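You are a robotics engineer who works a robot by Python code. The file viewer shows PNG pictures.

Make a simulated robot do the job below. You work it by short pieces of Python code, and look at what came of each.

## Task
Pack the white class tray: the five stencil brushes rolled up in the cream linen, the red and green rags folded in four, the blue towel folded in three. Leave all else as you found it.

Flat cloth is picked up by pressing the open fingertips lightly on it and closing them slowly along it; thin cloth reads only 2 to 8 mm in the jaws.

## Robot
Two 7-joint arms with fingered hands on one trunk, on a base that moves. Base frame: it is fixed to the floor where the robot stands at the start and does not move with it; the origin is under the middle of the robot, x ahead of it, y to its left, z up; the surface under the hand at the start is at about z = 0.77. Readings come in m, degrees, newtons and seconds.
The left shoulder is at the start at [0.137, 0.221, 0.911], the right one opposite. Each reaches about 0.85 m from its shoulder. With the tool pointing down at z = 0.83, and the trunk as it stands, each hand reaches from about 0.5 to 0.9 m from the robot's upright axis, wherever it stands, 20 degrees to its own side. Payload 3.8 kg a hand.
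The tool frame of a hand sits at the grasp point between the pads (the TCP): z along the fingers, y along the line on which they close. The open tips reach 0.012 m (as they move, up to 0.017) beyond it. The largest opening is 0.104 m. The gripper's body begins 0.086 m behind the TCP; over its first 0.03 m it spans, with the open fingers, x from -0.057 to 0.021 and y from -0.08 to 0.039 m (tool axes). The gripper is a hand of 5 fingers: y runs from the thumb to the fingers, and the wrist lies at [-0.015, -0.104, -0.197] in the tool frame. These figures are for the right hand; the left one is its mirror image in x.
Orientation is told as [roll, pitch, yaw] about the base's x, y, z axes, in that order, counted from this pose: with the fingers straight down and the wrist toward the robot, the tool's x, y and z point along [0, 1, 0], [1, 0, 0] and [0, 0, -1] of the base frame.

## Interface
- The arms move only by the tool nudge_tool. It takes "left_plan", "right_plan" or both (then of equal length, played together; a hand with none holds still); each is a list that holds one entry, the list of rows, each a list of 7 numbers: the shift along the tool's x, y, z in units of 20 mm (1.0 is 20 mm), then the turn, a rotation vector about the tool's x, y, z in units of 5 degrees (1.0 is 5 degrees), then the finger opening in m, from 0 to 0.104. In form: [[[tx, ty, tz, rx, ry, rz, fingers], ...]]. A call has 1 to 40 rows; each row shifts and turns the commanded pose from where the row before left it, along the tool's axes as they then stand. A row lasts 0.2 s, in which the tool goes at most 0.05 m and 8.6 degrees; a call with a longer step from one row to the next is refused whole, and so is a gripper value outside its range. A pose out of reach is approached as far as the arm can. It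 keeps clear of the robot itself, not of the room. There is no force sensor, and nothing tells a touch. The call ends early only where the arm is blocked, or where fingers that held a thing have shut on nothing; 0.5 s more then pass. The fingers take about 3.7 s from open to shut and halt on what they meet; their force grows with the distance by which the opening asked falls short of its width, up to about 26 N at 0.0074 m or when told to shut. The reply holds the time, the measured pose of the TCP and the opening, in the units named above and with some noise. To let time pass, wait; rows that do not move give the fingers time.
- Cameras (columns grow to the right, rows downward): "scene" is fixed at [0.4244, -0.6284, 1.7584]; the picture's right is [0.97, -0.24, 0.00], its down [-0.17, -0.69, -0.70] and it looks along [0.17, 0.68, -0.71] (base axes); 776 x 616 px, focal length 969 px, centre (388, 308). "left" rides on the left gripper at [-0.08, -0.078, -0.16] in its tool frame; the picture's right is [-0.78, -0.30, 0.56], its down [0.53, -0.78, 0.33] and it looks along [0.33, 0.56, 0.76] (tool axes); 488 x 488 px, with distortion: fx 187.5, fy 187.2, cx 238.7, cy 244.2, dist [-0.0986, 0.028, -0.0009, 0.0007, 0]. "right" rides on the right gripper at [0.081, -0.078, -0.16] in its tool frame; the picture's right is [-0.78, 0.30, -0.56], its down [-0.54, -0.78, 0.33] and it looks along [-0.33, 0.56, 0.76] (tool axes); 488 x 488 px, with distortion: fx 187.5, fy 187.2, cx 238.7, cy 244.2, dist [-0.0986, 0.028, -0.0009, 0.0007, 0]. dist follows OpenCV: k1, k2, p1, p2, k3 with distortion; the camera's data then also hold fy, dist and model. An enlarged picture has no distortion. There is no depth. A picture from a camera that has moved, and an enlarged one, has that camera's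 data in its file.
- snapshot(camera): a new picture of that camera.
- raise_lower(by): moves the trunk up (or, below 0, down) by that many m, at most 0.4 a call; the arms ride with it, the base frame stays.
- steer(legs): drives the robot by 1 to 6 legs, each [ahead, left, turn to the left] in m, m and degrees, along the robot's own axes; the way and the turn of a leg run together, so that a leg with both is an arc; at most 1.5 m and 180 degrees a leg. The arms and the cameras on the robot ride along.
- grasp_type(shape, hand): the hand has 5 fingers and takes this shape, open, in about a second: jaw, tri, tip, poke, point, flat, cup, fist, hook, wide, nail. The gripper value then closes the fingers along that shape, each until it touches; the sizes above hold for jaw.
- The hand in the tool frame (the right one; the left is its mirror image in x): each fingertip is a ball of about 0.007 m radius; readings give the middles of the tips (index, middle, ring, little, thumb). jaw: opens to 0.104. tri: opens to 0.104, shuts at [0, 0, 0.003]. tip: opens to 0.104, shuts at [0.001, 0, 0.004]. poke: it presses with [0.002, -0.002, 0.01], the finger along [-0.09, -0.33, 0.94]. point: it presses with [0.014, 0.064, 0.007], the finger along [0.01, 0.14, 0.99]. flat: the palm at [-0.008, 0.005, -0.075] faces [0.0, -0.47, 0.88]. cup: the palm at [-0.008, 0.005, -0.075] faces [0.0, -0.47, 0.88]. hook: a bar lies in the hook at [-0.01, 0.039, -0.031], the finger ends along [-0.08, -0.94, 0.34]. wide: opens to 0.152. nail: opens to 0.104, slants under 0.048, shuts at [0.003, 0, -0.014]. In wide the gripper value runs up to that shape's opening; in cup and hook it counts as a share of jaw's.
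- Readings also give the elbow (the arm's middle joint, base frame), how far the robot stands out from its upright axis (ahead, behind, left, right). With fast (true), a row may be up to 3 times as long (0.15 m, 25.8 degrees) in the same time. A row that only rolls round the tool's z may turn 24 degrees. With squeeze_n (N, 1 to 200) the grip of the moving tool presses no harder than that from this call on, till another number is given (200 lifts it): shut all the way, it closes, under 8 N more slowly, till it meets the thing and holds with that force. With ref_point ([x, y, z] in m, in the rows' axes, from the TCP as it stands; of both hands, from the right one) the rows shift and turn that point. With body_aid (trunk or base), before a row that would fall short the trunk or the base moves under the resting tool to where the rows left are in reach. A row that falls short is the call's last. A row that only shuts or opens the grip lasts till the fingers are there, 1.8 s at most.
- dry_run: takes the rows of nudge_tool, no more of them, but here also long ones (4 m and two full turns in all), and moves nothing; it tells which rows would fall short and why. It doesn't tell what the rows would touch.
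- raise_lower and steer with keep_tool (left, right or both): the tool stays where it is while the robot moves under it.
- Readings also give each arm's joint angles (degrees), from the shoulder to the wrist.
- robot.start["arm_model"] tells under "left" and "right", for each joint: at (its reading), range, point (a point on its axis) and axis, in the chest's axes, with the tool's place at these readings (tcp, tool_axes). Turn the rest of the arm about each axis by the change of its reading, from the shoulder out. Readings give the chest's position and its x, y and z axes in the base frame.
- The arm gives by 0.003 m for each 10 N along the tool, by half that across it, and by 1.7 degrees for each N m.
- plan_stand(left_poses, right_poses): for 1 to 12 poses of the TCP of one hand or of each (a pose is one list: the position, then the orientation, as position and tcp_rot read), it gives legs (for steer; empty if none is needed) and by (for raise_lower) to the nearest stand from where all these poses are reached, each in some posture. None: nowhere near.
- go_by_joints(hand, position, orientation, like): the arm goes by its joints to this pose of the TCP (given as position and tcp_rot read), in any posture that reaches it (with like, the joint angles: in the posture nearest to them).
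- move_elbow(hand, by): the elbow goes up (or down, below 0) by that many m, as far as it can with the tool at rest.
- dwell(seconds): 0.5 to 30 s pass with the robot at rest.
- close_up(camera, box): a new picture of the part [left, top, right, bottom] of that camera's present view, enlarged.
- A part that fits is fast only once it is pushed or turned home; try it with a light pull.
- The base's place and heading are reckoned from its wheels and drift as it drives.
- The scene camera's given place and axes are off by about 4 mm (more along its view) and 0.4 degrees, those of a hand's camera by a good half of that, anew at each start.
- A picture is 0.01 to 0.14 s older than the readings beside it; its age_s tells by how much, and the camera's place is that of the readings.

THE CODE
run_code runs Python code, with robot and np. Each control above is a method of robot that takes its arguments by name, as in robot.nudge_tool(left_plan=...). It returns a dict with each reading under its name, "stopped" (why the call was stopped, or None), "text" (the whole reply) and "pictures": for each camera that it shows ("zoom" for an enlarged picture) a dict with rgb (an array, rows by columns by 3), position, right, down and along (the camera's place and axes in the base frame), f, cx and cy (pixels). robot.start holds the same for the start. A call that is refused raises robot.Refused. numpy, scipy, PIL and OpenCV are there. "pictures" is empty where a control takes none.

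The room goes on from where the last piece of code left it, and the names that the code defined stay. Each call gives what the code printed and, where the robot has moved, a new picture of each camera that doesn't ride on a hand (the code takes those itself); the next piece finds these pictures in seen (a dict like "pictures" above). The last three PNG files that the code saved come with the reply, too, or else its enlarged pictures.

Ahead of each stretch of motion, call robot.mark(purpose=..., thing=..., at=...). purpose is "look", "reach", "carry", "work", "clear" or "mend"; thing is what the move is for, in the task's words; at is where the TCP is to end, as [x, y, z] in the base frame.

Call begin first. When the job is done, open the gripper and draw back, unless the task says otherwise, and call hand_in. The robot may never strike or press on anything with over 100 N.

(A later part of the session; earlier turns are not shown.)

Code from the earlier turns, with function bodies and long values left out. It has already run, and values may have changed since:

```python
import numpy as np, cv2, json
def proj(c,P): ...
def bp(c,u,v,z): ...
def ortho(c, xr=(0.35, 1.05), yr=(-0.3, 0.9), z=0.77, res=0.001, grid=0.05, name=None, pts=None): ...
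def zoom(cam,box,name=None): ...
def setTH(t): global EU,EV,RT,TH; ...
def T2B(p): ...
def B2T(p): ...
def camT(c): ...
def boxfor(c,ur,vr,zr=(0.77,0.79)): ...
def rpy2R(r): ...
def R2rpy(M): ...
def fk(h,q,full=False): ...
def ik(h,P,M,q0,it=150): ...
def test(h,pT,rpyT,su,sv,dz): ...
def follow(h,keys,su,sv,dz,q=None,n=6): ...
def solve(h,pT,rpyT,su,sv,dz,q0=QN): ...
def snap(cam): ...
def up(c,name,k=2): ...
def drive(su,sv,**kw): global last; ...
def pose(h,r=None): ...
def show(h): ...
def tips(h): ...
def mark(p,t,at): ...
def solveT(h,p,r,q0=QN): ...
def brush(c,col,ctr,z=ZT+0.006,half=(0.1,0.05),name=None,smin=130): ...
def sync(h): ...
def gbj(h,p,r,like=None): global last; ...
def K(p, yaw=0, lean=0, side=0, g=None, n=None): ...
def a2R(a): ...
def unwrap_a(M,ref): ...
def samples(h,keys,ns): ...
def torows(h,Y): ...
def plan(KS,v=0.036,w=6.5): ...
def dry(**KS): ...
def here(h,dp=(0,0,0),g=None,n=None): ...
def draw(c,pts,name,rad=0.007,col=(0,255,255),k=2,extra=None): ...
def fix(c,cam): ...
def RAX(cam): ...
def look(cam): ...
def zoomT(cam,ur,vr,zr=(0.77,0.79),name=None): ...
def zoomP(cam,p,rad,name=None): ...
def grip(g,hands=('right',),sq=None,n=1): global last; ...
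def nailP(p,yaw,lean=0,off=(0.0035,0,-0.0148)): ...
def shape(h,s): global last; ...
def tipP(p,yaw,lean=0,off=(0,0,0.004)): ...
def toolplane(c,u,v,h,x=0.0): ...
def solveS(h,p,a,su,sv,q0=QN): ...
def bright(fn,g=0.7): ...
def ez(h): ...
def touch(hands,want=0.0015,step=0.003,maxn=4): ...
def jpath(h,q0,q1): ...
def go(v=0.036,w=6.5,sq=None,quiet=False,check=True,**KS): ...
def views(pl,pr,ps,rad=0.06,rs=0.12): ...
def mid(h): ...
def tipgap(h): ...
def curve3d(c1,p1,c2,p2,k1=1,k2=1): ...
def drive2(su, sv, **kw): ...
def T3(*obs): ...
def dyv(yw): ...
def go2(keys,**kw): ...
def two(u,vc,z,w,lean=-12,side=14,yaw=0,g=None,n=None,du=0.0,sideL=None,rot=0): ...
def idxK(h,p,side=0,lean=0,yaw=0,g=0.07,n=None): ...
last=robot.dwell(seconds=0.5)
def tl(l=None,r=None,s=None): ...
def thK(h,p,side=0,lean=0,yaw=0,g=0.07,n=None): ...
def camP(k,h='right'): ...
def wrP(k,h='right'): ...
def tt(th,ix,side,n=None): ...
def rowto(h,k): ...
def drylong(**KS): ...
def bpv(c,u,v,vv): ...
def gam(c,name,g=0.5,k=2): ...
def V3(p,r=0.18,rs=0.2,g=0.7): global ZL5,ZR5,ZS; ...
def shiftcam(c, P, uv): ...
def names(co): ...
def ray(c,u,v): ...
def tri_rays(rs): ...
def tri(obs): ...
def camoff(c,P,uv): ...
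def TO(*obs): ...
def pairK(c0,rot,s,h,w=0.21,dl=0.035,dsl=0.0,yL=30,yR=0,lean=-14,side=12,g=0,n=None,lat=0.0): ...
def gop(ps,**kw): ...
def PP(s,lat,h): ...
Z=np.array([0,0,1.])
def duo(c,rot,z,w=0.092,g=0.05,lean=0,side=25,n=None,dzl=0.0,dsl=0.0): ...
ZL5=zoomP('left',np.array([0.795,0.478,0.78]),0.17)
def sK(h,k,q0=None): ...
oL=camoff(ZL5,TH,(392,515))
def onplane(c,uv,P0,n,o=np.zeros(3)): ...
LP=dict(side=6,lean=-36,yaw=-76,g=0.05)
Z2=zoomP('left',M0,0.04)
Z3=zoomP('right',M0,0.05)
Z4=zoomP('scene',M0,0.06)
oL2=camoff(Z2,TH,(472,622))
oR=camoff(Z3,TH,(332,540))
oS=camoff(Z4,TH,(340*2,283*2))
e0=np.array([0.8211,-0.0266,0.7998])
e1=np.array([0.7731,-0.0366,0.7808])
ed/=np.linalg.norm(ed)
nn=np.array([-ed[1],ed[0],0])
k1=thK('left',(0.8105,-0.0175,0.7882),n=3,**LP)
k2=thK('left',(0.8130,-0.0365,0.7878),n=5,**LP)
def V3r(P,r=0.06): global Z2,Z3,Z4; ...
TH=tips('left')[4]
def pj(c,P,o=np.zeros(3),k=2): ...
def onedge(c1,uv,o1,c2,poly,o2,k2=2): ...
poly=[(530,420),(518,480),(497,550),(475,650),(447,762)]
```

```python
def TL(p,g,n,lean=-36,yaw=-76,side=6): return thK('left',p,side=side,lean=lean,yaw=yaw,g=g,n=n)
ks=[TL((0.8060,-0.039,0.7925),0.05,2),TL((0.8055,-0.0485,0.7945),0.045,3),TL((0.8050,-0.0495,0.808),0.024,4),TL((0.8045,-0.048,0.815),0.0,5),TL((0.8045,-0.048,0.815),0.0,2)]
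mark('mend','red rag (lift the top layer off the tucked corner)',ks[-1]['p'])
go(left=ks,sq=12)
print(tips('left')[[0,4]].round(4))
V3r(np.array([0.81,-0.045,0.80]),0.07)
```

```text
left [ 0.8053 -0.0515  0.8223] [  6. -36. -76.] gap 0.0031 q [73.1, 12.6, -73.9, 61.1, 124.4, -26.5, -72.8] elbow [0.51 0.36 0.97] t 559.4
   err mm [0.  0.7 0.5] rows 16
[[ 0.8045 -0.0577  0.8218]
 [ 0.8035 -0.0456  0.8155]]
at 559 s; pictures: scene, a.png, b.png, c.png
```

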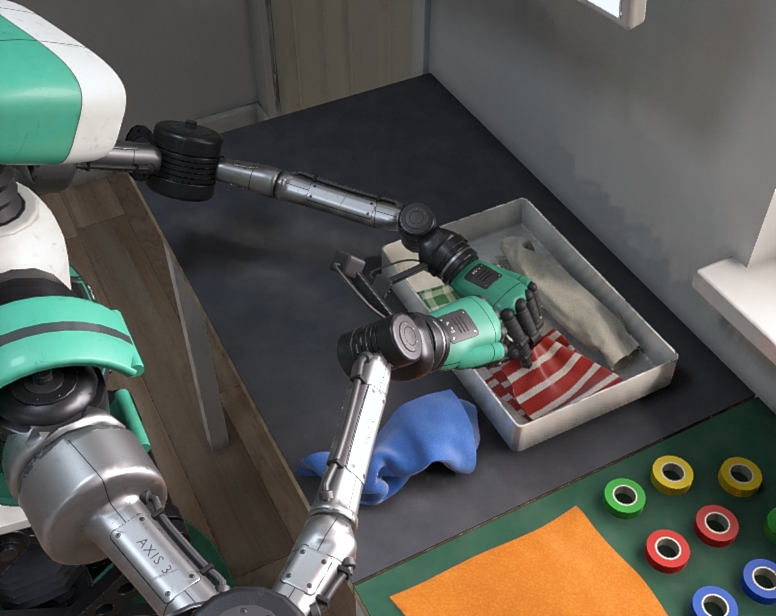

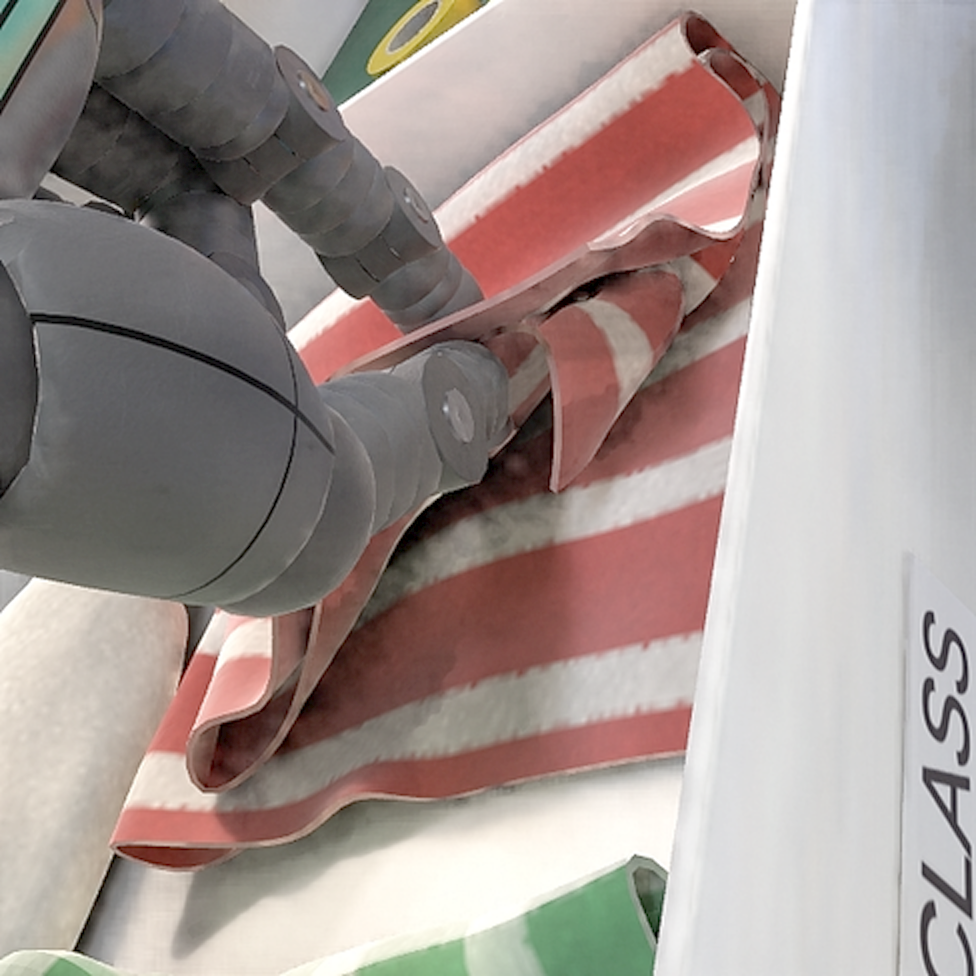

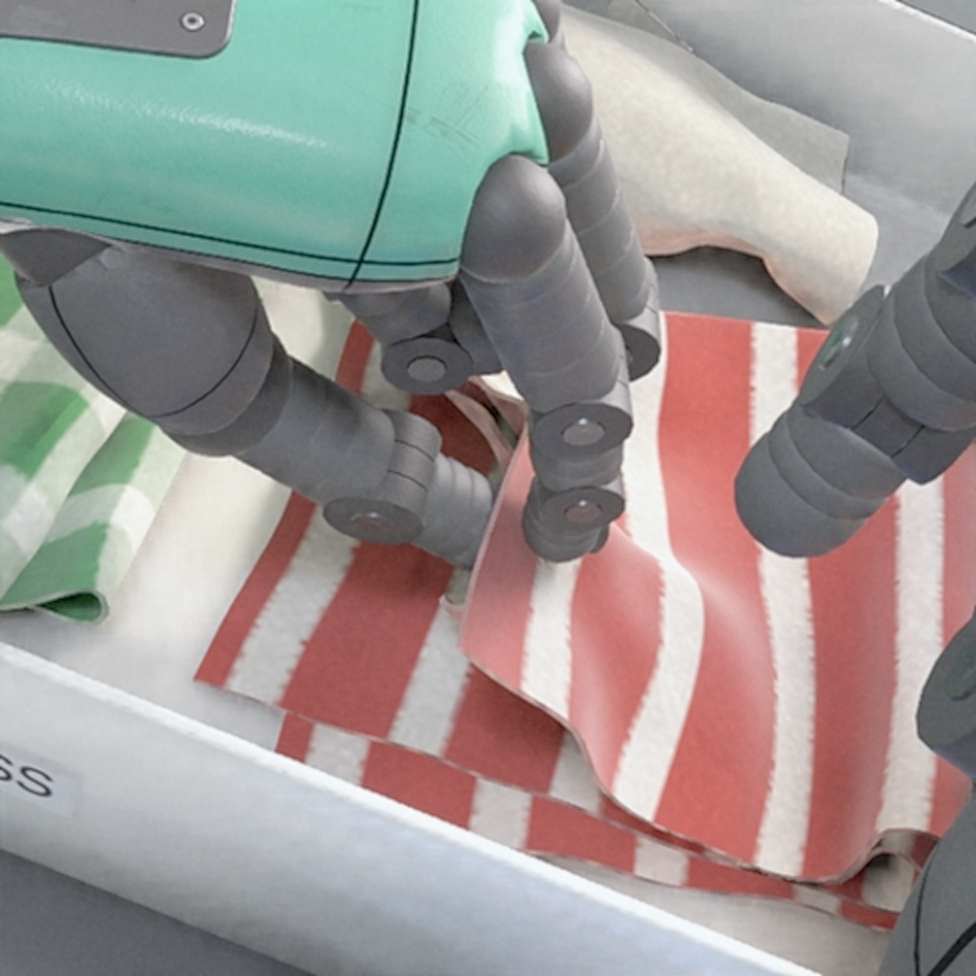

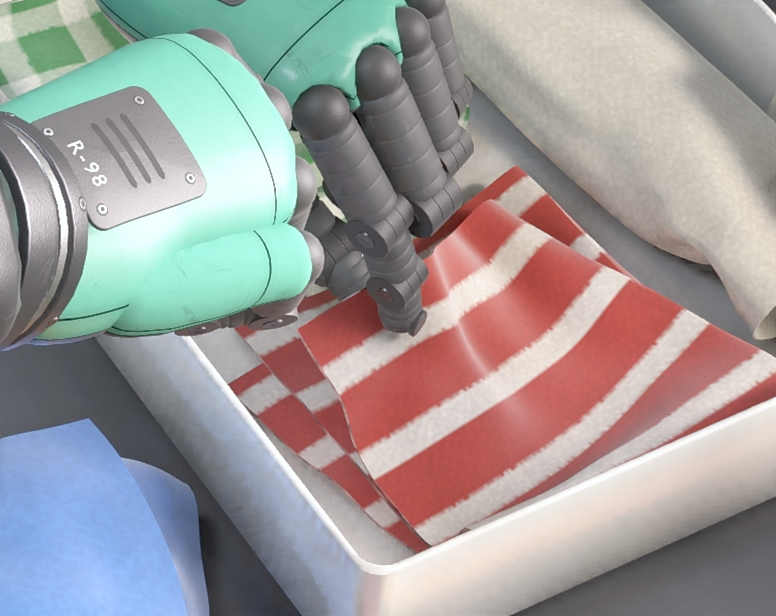

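```python
print('a',TO((Z3,(194,680),oR),(Z4,(238*2,332*2),oS)))
print('d',TO((Z2,(555,490),oL2),(Z3,(445,600),oR)))
print('c',TO((Z3,(462,648),oR),(Z4,(299*2,328*2),oS)))
print('top crease end',TO((Z2,(190,750),oL2),(Z4,(492*2,199*2),oS)),'low crease end',TO((Z2,(111,847),oL2),(Z4,(518*2,166*2),oS)))
ks=[TL((0.8045,-0.043,0.848),0.0,5)]
mark('mend','red rag (lift the top layer off the tucked corner)',ks[-1]['p'])
go(left=ks,sq=12)
V3r(np.array([0.81,-0.045,0.81]),0.08)
```

```text
a (array([ 0.7803, -0.0096,  0.774 ]), array([0.0005, 0.0005]))
d (array([ 0.8023, -0.044 ,  0.7945]), array([0.0004, 0.0004]))
c (array([ 0.7731, -0.051 ,  0.8219]), array([0.0005, 0.0005]))
top crease end (array([ 0.8738, -0.0133,  0.7956]), array([0.0007, 0.0007])) low crease end (array([ 0.8928, -0.0015,  0.7917]), array([0.0011, 0.0011]))
left [ 0.8053 -0.0467  0.8547] [  6.1 -35.9 -76. ] gap 0.0031 q [77.9, 15.7, -77.3, 65.8, 124.7, -25.2, -67.0] elbow [0.52 0.38 0.99] t 560.9
   err mm [ 0.   0.6 -0.1] rows 5
at 562 s; pictures: scene, a.png, b.png, c.png
```

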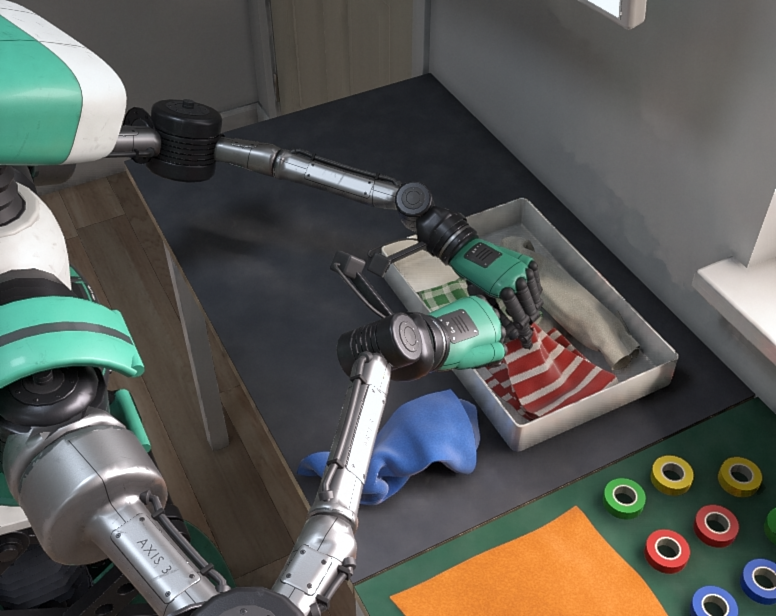

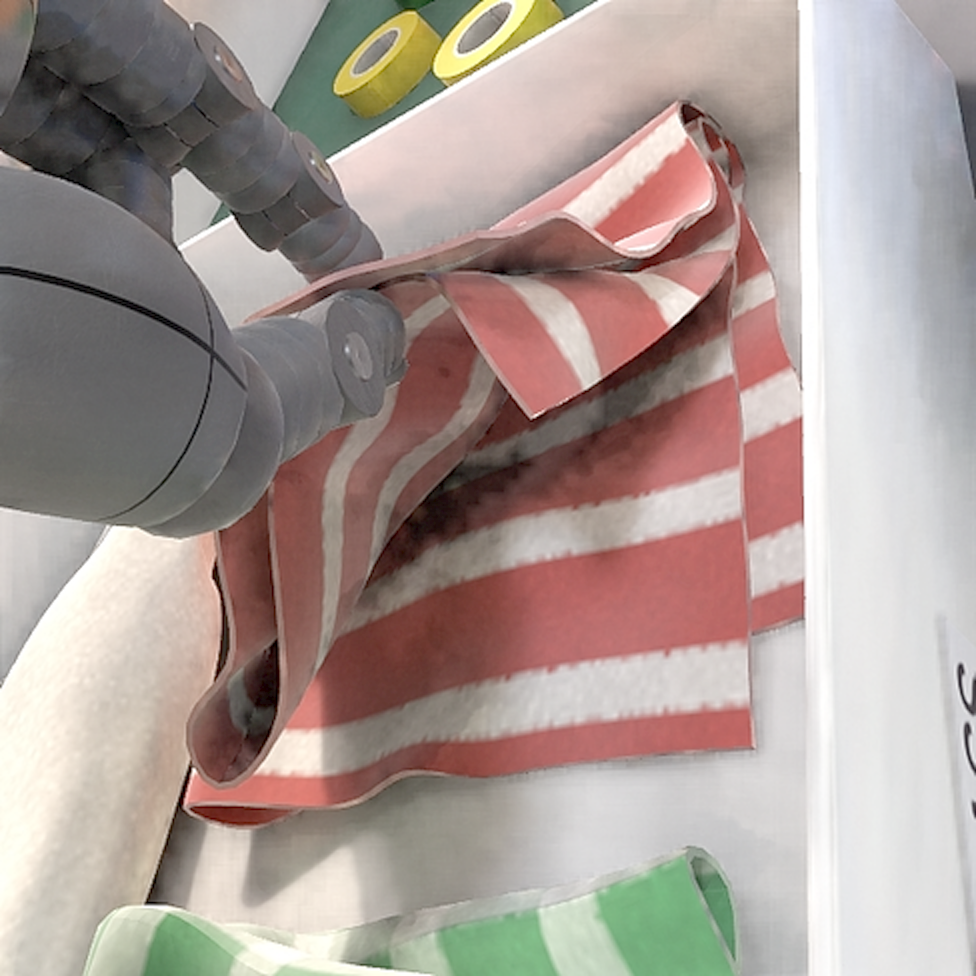

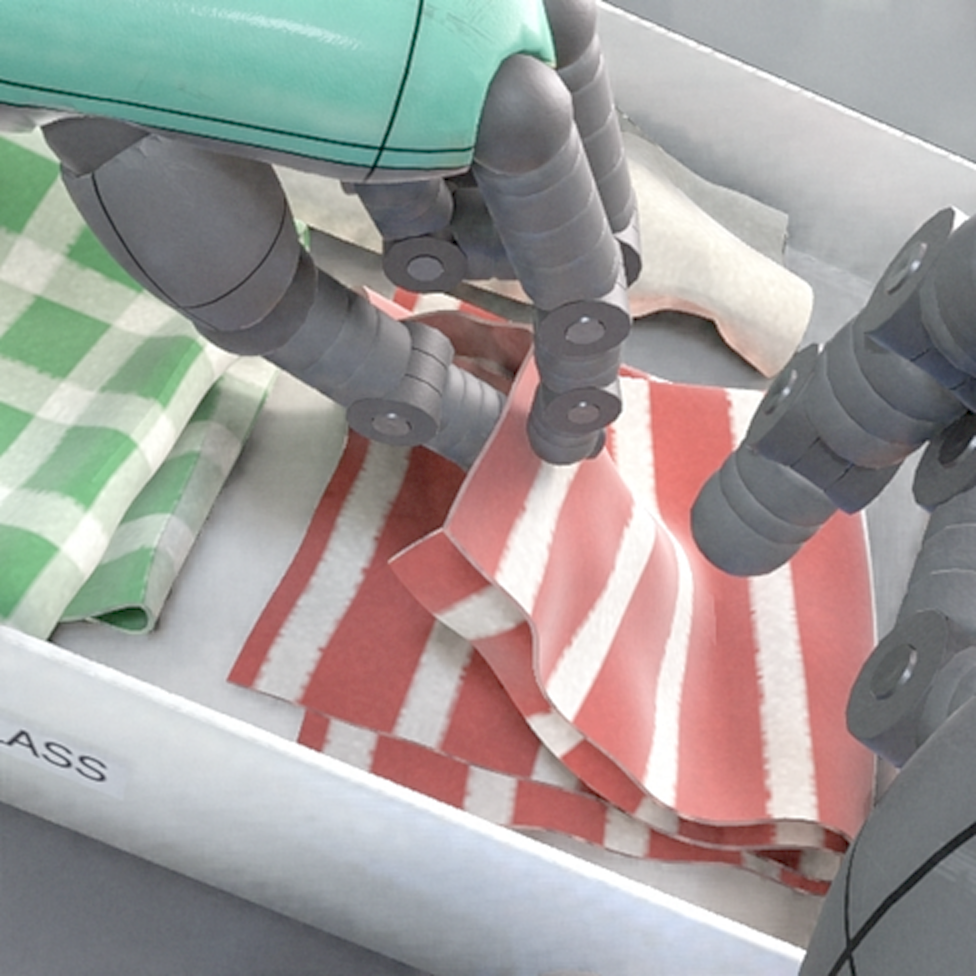

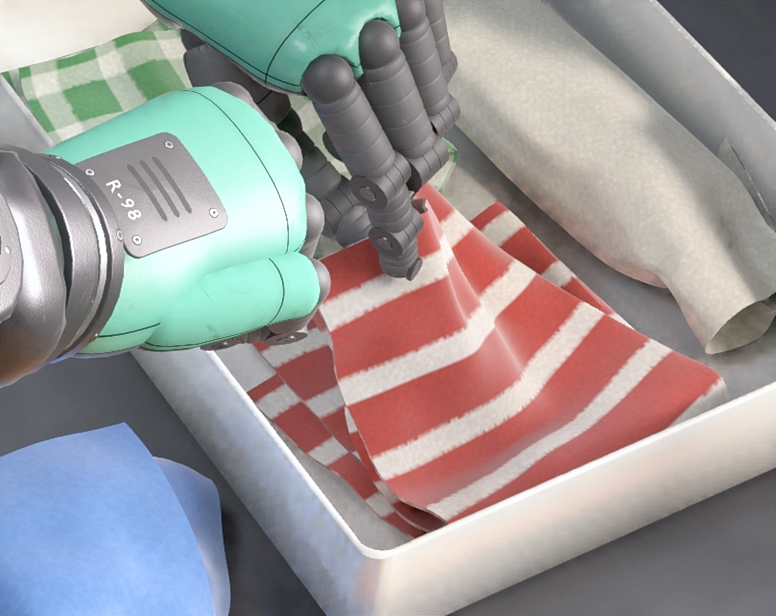

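```python
def meas(**kw):
    for nm,(l,r,s) in kw.items():
        print(nm,TO((Z2,l,oL2),(Z3,r,oR),(Z4,None if s is None else (s[0]*2,s[1]*2),oS)))
meas(a=((756,748),(227,681),None),d=((532,418),(388,563),None),lowcr=((184,808),None,(499,202)),topcr=((200,745),(365,290),(428,183)),c=((552,217),(443,528),None))
ks=[TL((0.8045,-0.022,0.846),0.0,5)]
mark('mend','red rag (lay the top half even)',ks[-1]['p'])
go(left=ks,sq=12)
V3r(np.array([0.81,-0.045,0.81]),0.09)
```

```text
a (array([ 0.7773, -0.0101,  0.779 ]), array([0.0003, 0.0003]))
d (array([ 0.7819, -0.0328,  0.8286]), array([0.0001, 0.0001]))
lowcr (array([ 0.8925, -0.0016,  0.7919]), array([0.0011, 0.0011]))
topcr (array([8.591e-01, 6.000e-04, 8.149e-01]), array([0.0009, 0.0012, 0.0007]))
c (array([ 0.7648, -0.042 ,  0.856 ]), array([0.0054, 0.0054]))
left [ 0.8046 -0.0256  0.8534] [  6.1 -36.  -76. ] gap 0.0031 q [76.7, 18.9, -75.9, 68.4, 124.6, -26.4, -67.6] elbow [0.51 0.39 0.98] t 563.2
   err mm [-0.6  0.7  0.6] rows 5
at 565 s; pictures: scene, a.png, b.png, c.png
```

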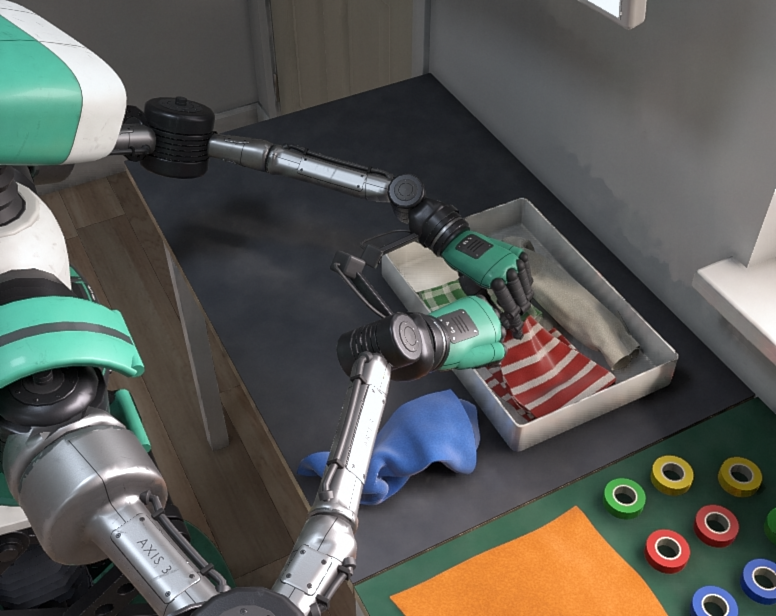

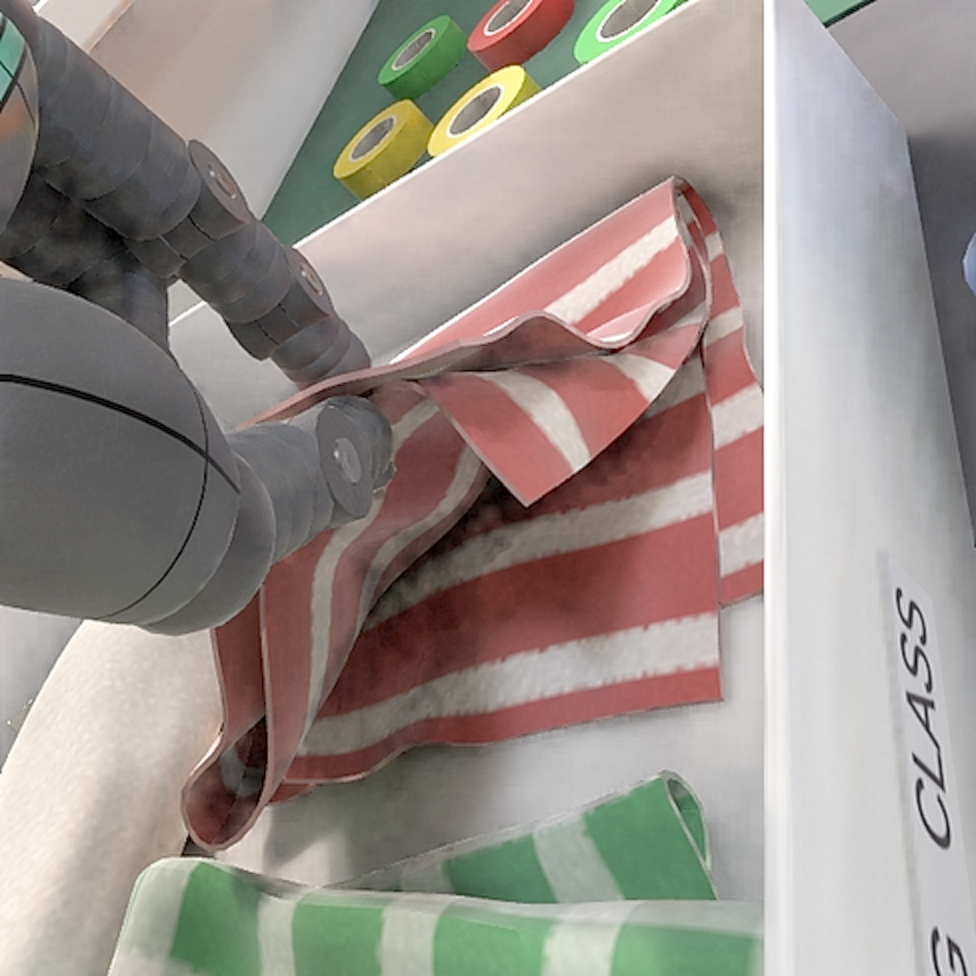

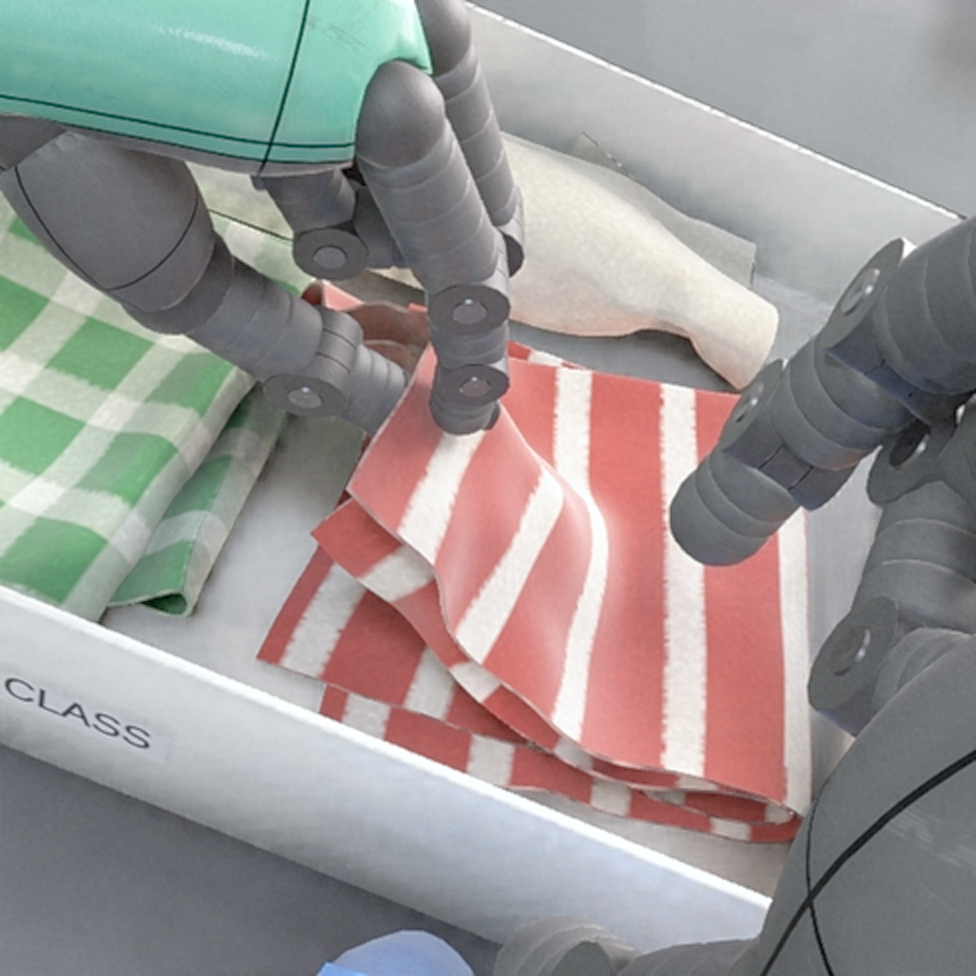

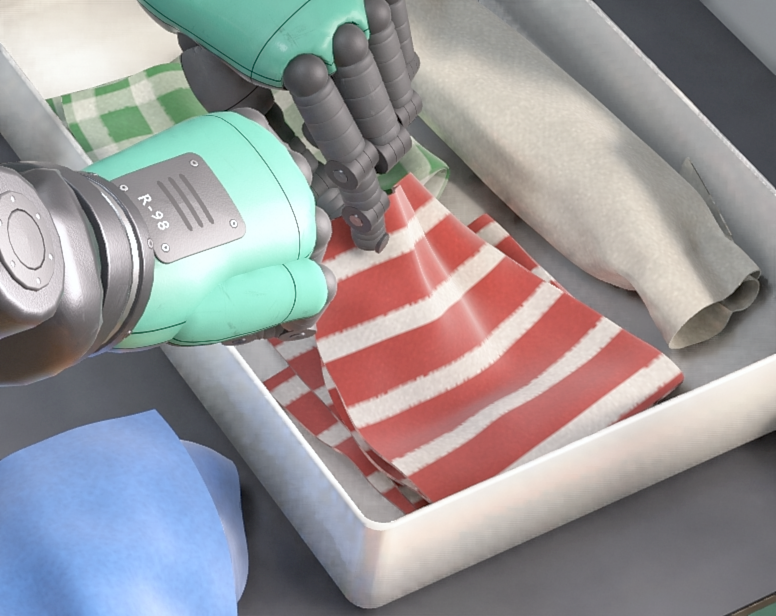

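```python
meas(a=((723,700),(256,657),None),d=((527,505),(310,532),None),cr_near=((680,180),(803,815),None),topcr=((183,800),(318,282),(410,173)),cr_far=(None,(745,395),(683,378)))
# lower stripes on a's hem
for uv in [(310,668),(425,710),(530,757)]: print('a stripe',onplane(Z3,uv,np.array([0,0,0.779]),Z,oR).round(4))
for uv in [(365,728),(490,780),(610,810),(730,838)]: print('b stripe',onplane(Z3,uv,np.array([0,0,0.777]),Z,oR).round(4))
for uv in [(685,770),(797,790),(680,385),(573,370)]: print('top stripe',onplane(Z3,uv,np.array([0,0,0.786]),Z,oR).round(4))
print(tips('left')[[0,4]].round(4))
```

```text
a (array([ 0.7775, -0.0098,  0.7794]), array([0.0004, 0.0004]))
d (array([ 0.7798, -0.0141,  0.8266]), array([0., 0.]))
cr_near (array([ 0.7815, -0.136 ,  0.7969]), array([0.0002, 0.0002]))
topcr (array([0.8622, 0.0166, 0.8145]), array([0.0016, 0.001 , 0.0006]))
cr_far (array([ 0.9298, -0.0998,  0.7684]), array([0.0031, 0.0031]))
a stripe [ 0.7808 -0.0215  0.779 ]
a stripe [ 0.7819 -0.0491  0.779 ]
a stripe [ 0.7808 -0.0753  0.779 ]
b stripe [ 0.773  -0.0384  0.777 ]
b stripe [ 0.7726 -0.0688  0.777 ]
b stripe [ 0.777  -0.0968  0.777 ]
b stripe [ 0.7821 -0.1254  0.777 ]
top stripe [ 0.7885 -0.1094  0.786 ]
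top stripe [ 0.7951 -0.1362  0.786 ]
top stripe [ 0.908  -0.0781  0.786 ]
top stripe [ 0.8968 -0.0489  0.786 ]
[[ 0.8039 -0.0318  0.8529]
 [ 0.8028 -0.0196  0.8466]]
at 565 s; pictures: none, as the robot has not moved
```

```python
ks=[TL((0.8065,-0.052,0.853),0.0,5,yaw=-86)]
drylong(left=ks)
mark('mend','red rag (lay the top half even)',ks[-1]['p'])
go(left=ks,sq=12)
V3r(np.array([0.81,-0.055,0.81]),0.09)
```

```text
every row is in reach
left [ 0.8053 -0.0558  0.8595] [  5.9 -36.  -85.9] gap 0.0031 q [77.2, 8.0, -69.4, 51.7, 128.4, -42.3, -79.5] elbow [0.52 0.34 0.99] t 565.9
   err mm [-1.2  0.5 -0.3] rows 5
at 567 s; pictures: scene, a.png, b.png, c.png
```

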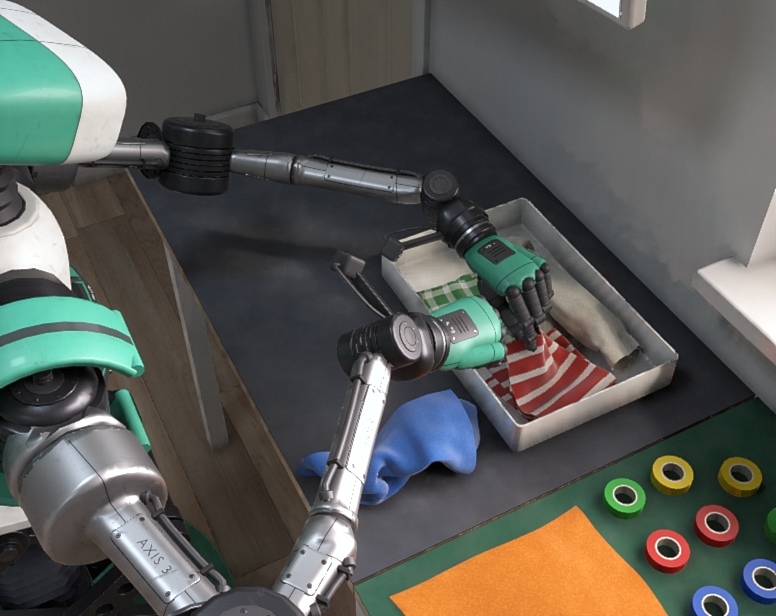

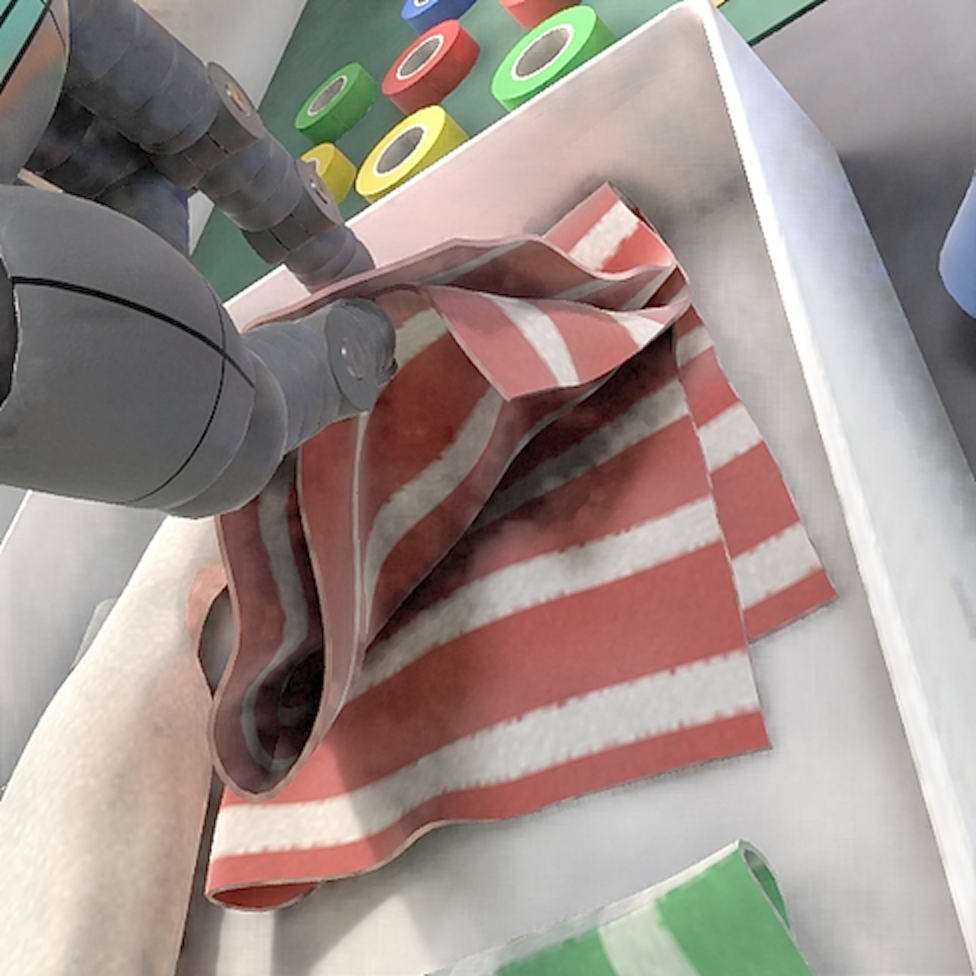

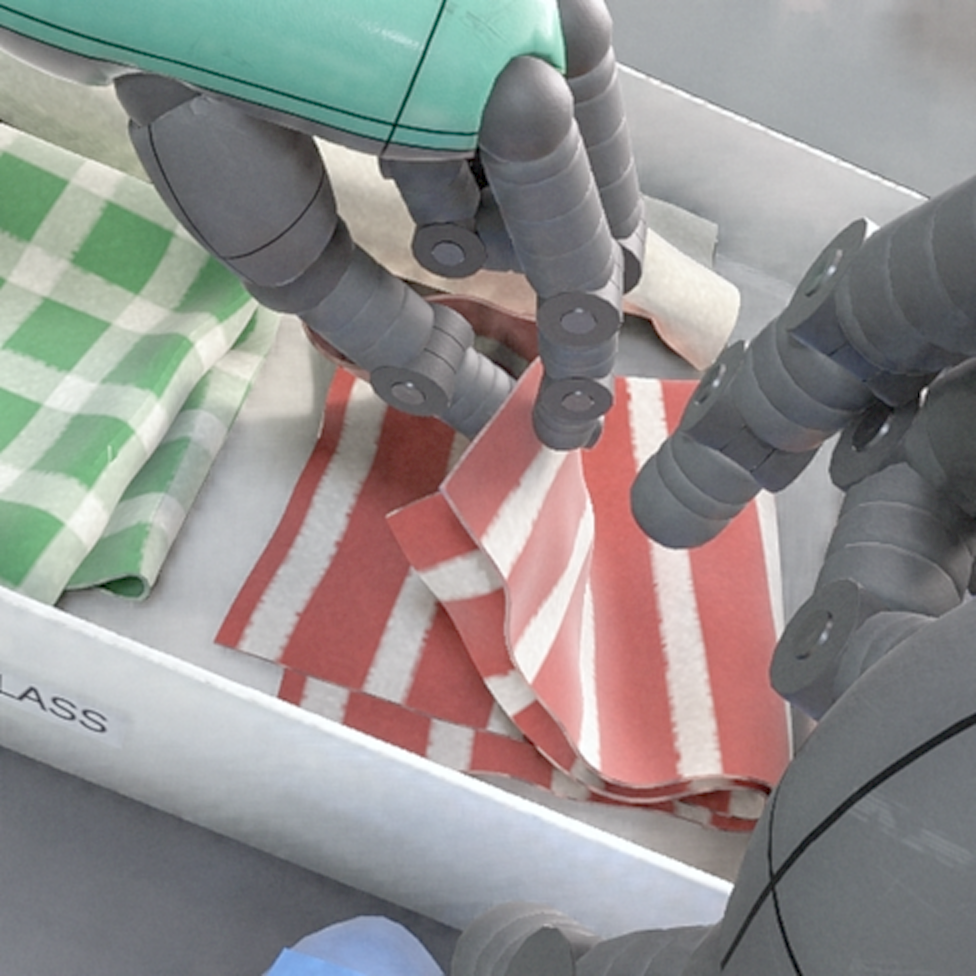

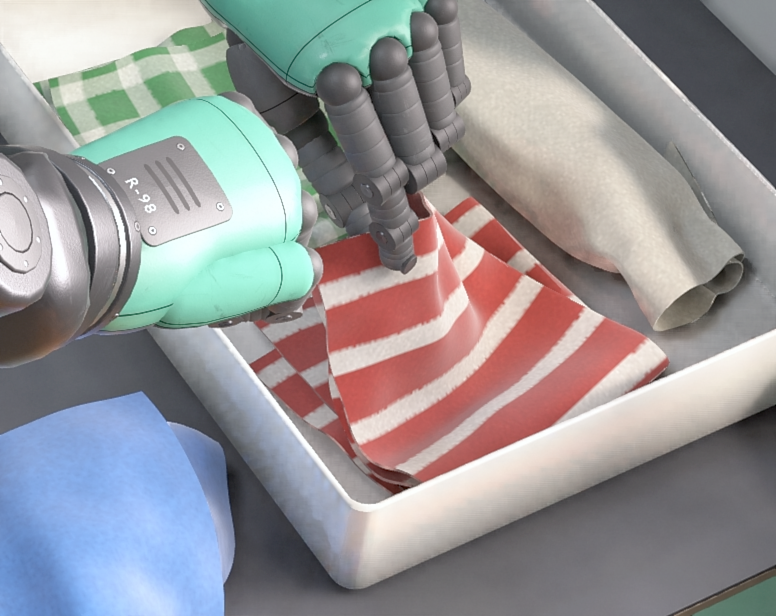

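```python
ks=[TL((0.826,-0.112,0.853),0.0,7,yaw=-82,side=10)]
print(camP(ks[0],'left'),wrP(ks[0],'left'));sK('left',ks[0],np.array(last['left_joint angles']))
mark('mend','red rag (lay the top half even)',ks[-1]['p'])
go(left=ks,sq=12)
V3r(np.array([0.83,-0.075,0.81]),0.09)
```

```text
[0.69905901 0.01468779 0.93004828] [0.77904614 0.07869335 0.95773123]
left [ 0.826 -0.116  0.86 ] [ 10. -36. -82.] (array([ 72.,  -8., -50.,  41., 100., -40., -76.]), 0, 15, array([0.51, 0.26, 0.97]))
left [ 0.8258 -0.1159  0.8595] [ 10.1 -35.8 -82.2] gap 0.0031 q [79.3, -3.2, -71.3, 41.0, 127.0, -33.2, -80.5] elbow [0.52 0.28 1.  ] t 568.3
   err mm [-0.3  0.5 -0.3] rows 7
at 568 s; pictures: scene, a.png, b.png, c.png
```

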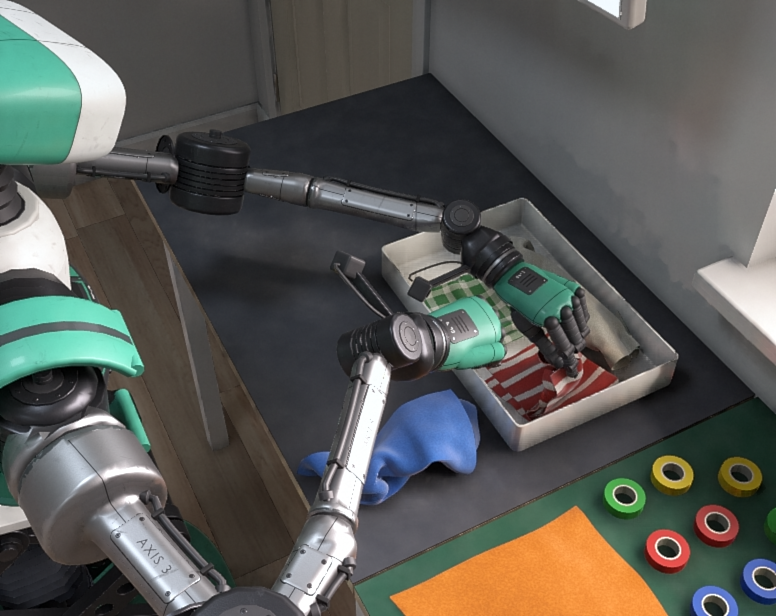

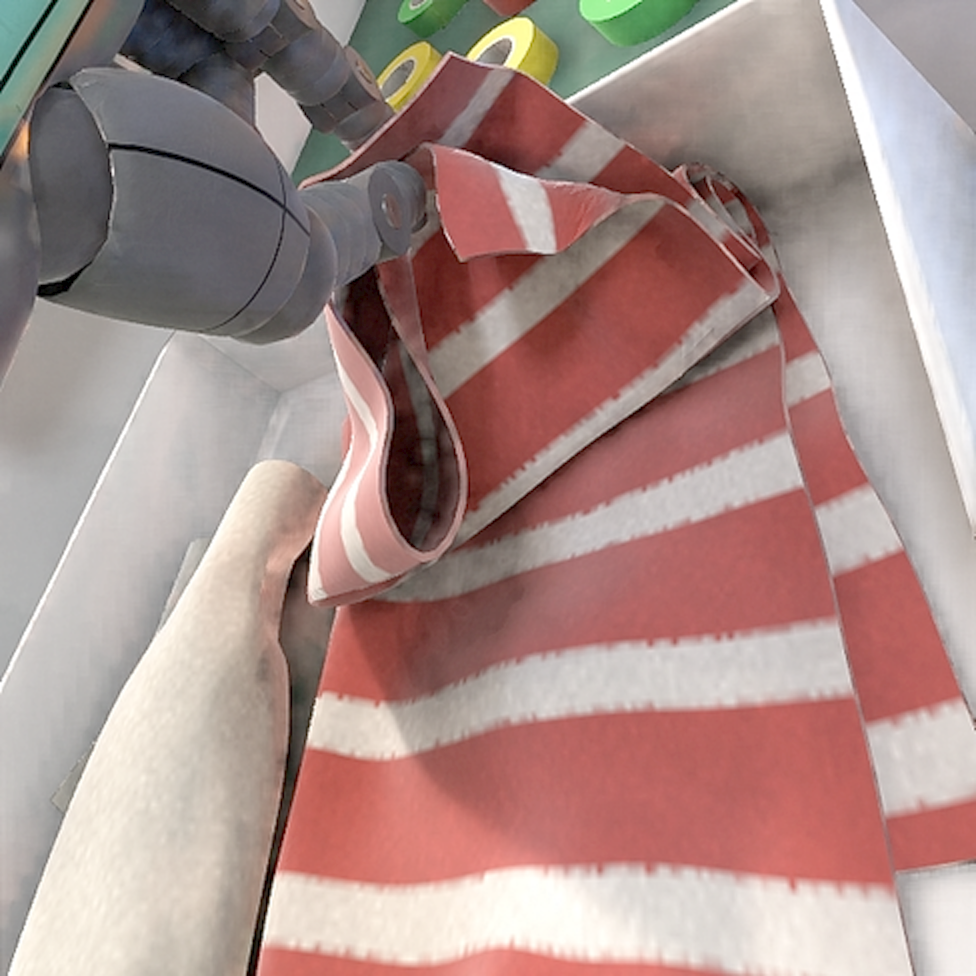

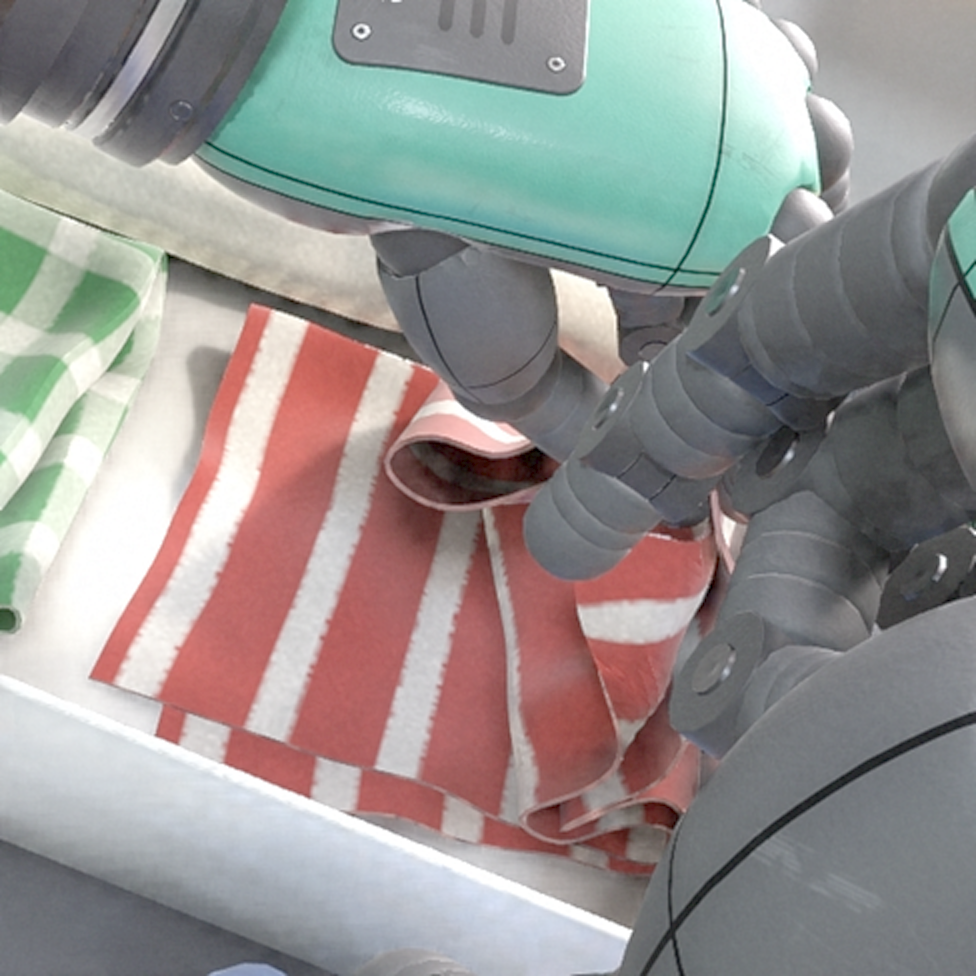

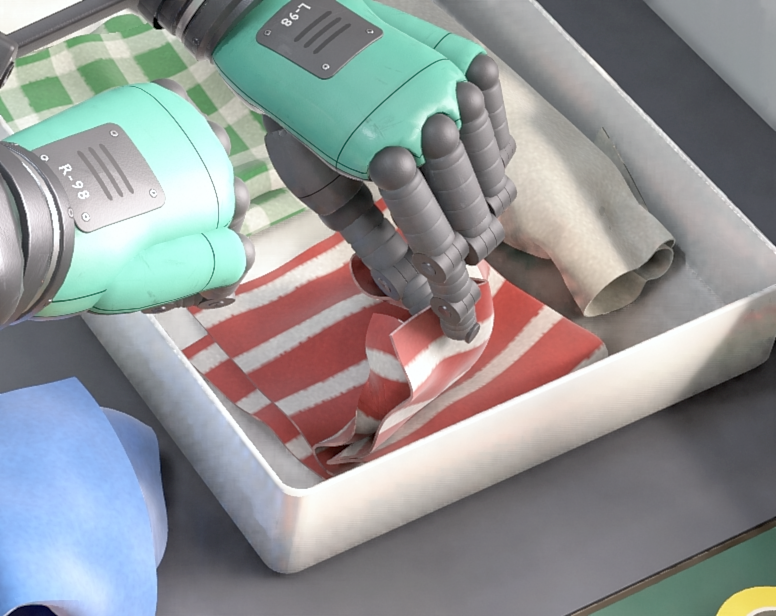

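```python
print('far crease',onplane(Z4,(606*2,352*2),np.array([0,0,0.787]),Z,oS).round(4))
ks=[TL((0.822,-0.070,0.838),0.0,5,yaw=-82,side=8),TL((0.817,-0.036,0.815),0.0,4,yaw=-82,side=6),TL((0.815,-0.022,0.800),0.0,3,yaw=-82,side=5)]
mark('mend','red rag (lay the top half even)',ks[-1]['p'])
go(left=ks,sq=12)
V3r(np.array([0.83,-0.05,0.795]),0.09)
```

```text
far crease [ 0.9149 -0.118   0.787 ]
left [ 0.8152 -0.0258  0.8071] [  5.  -36.1 -81.8] gap 0.0031 q [72.4, 9.4, -68.6, 48.6, 131.5, -41.3, -86.6] elbow [0.51 0.34 0.96] t 571.5
   err mm [-0.2  0.5  0.3] rows 12
at 572 s; pictures: scene, a.png, b.png, c.png
```

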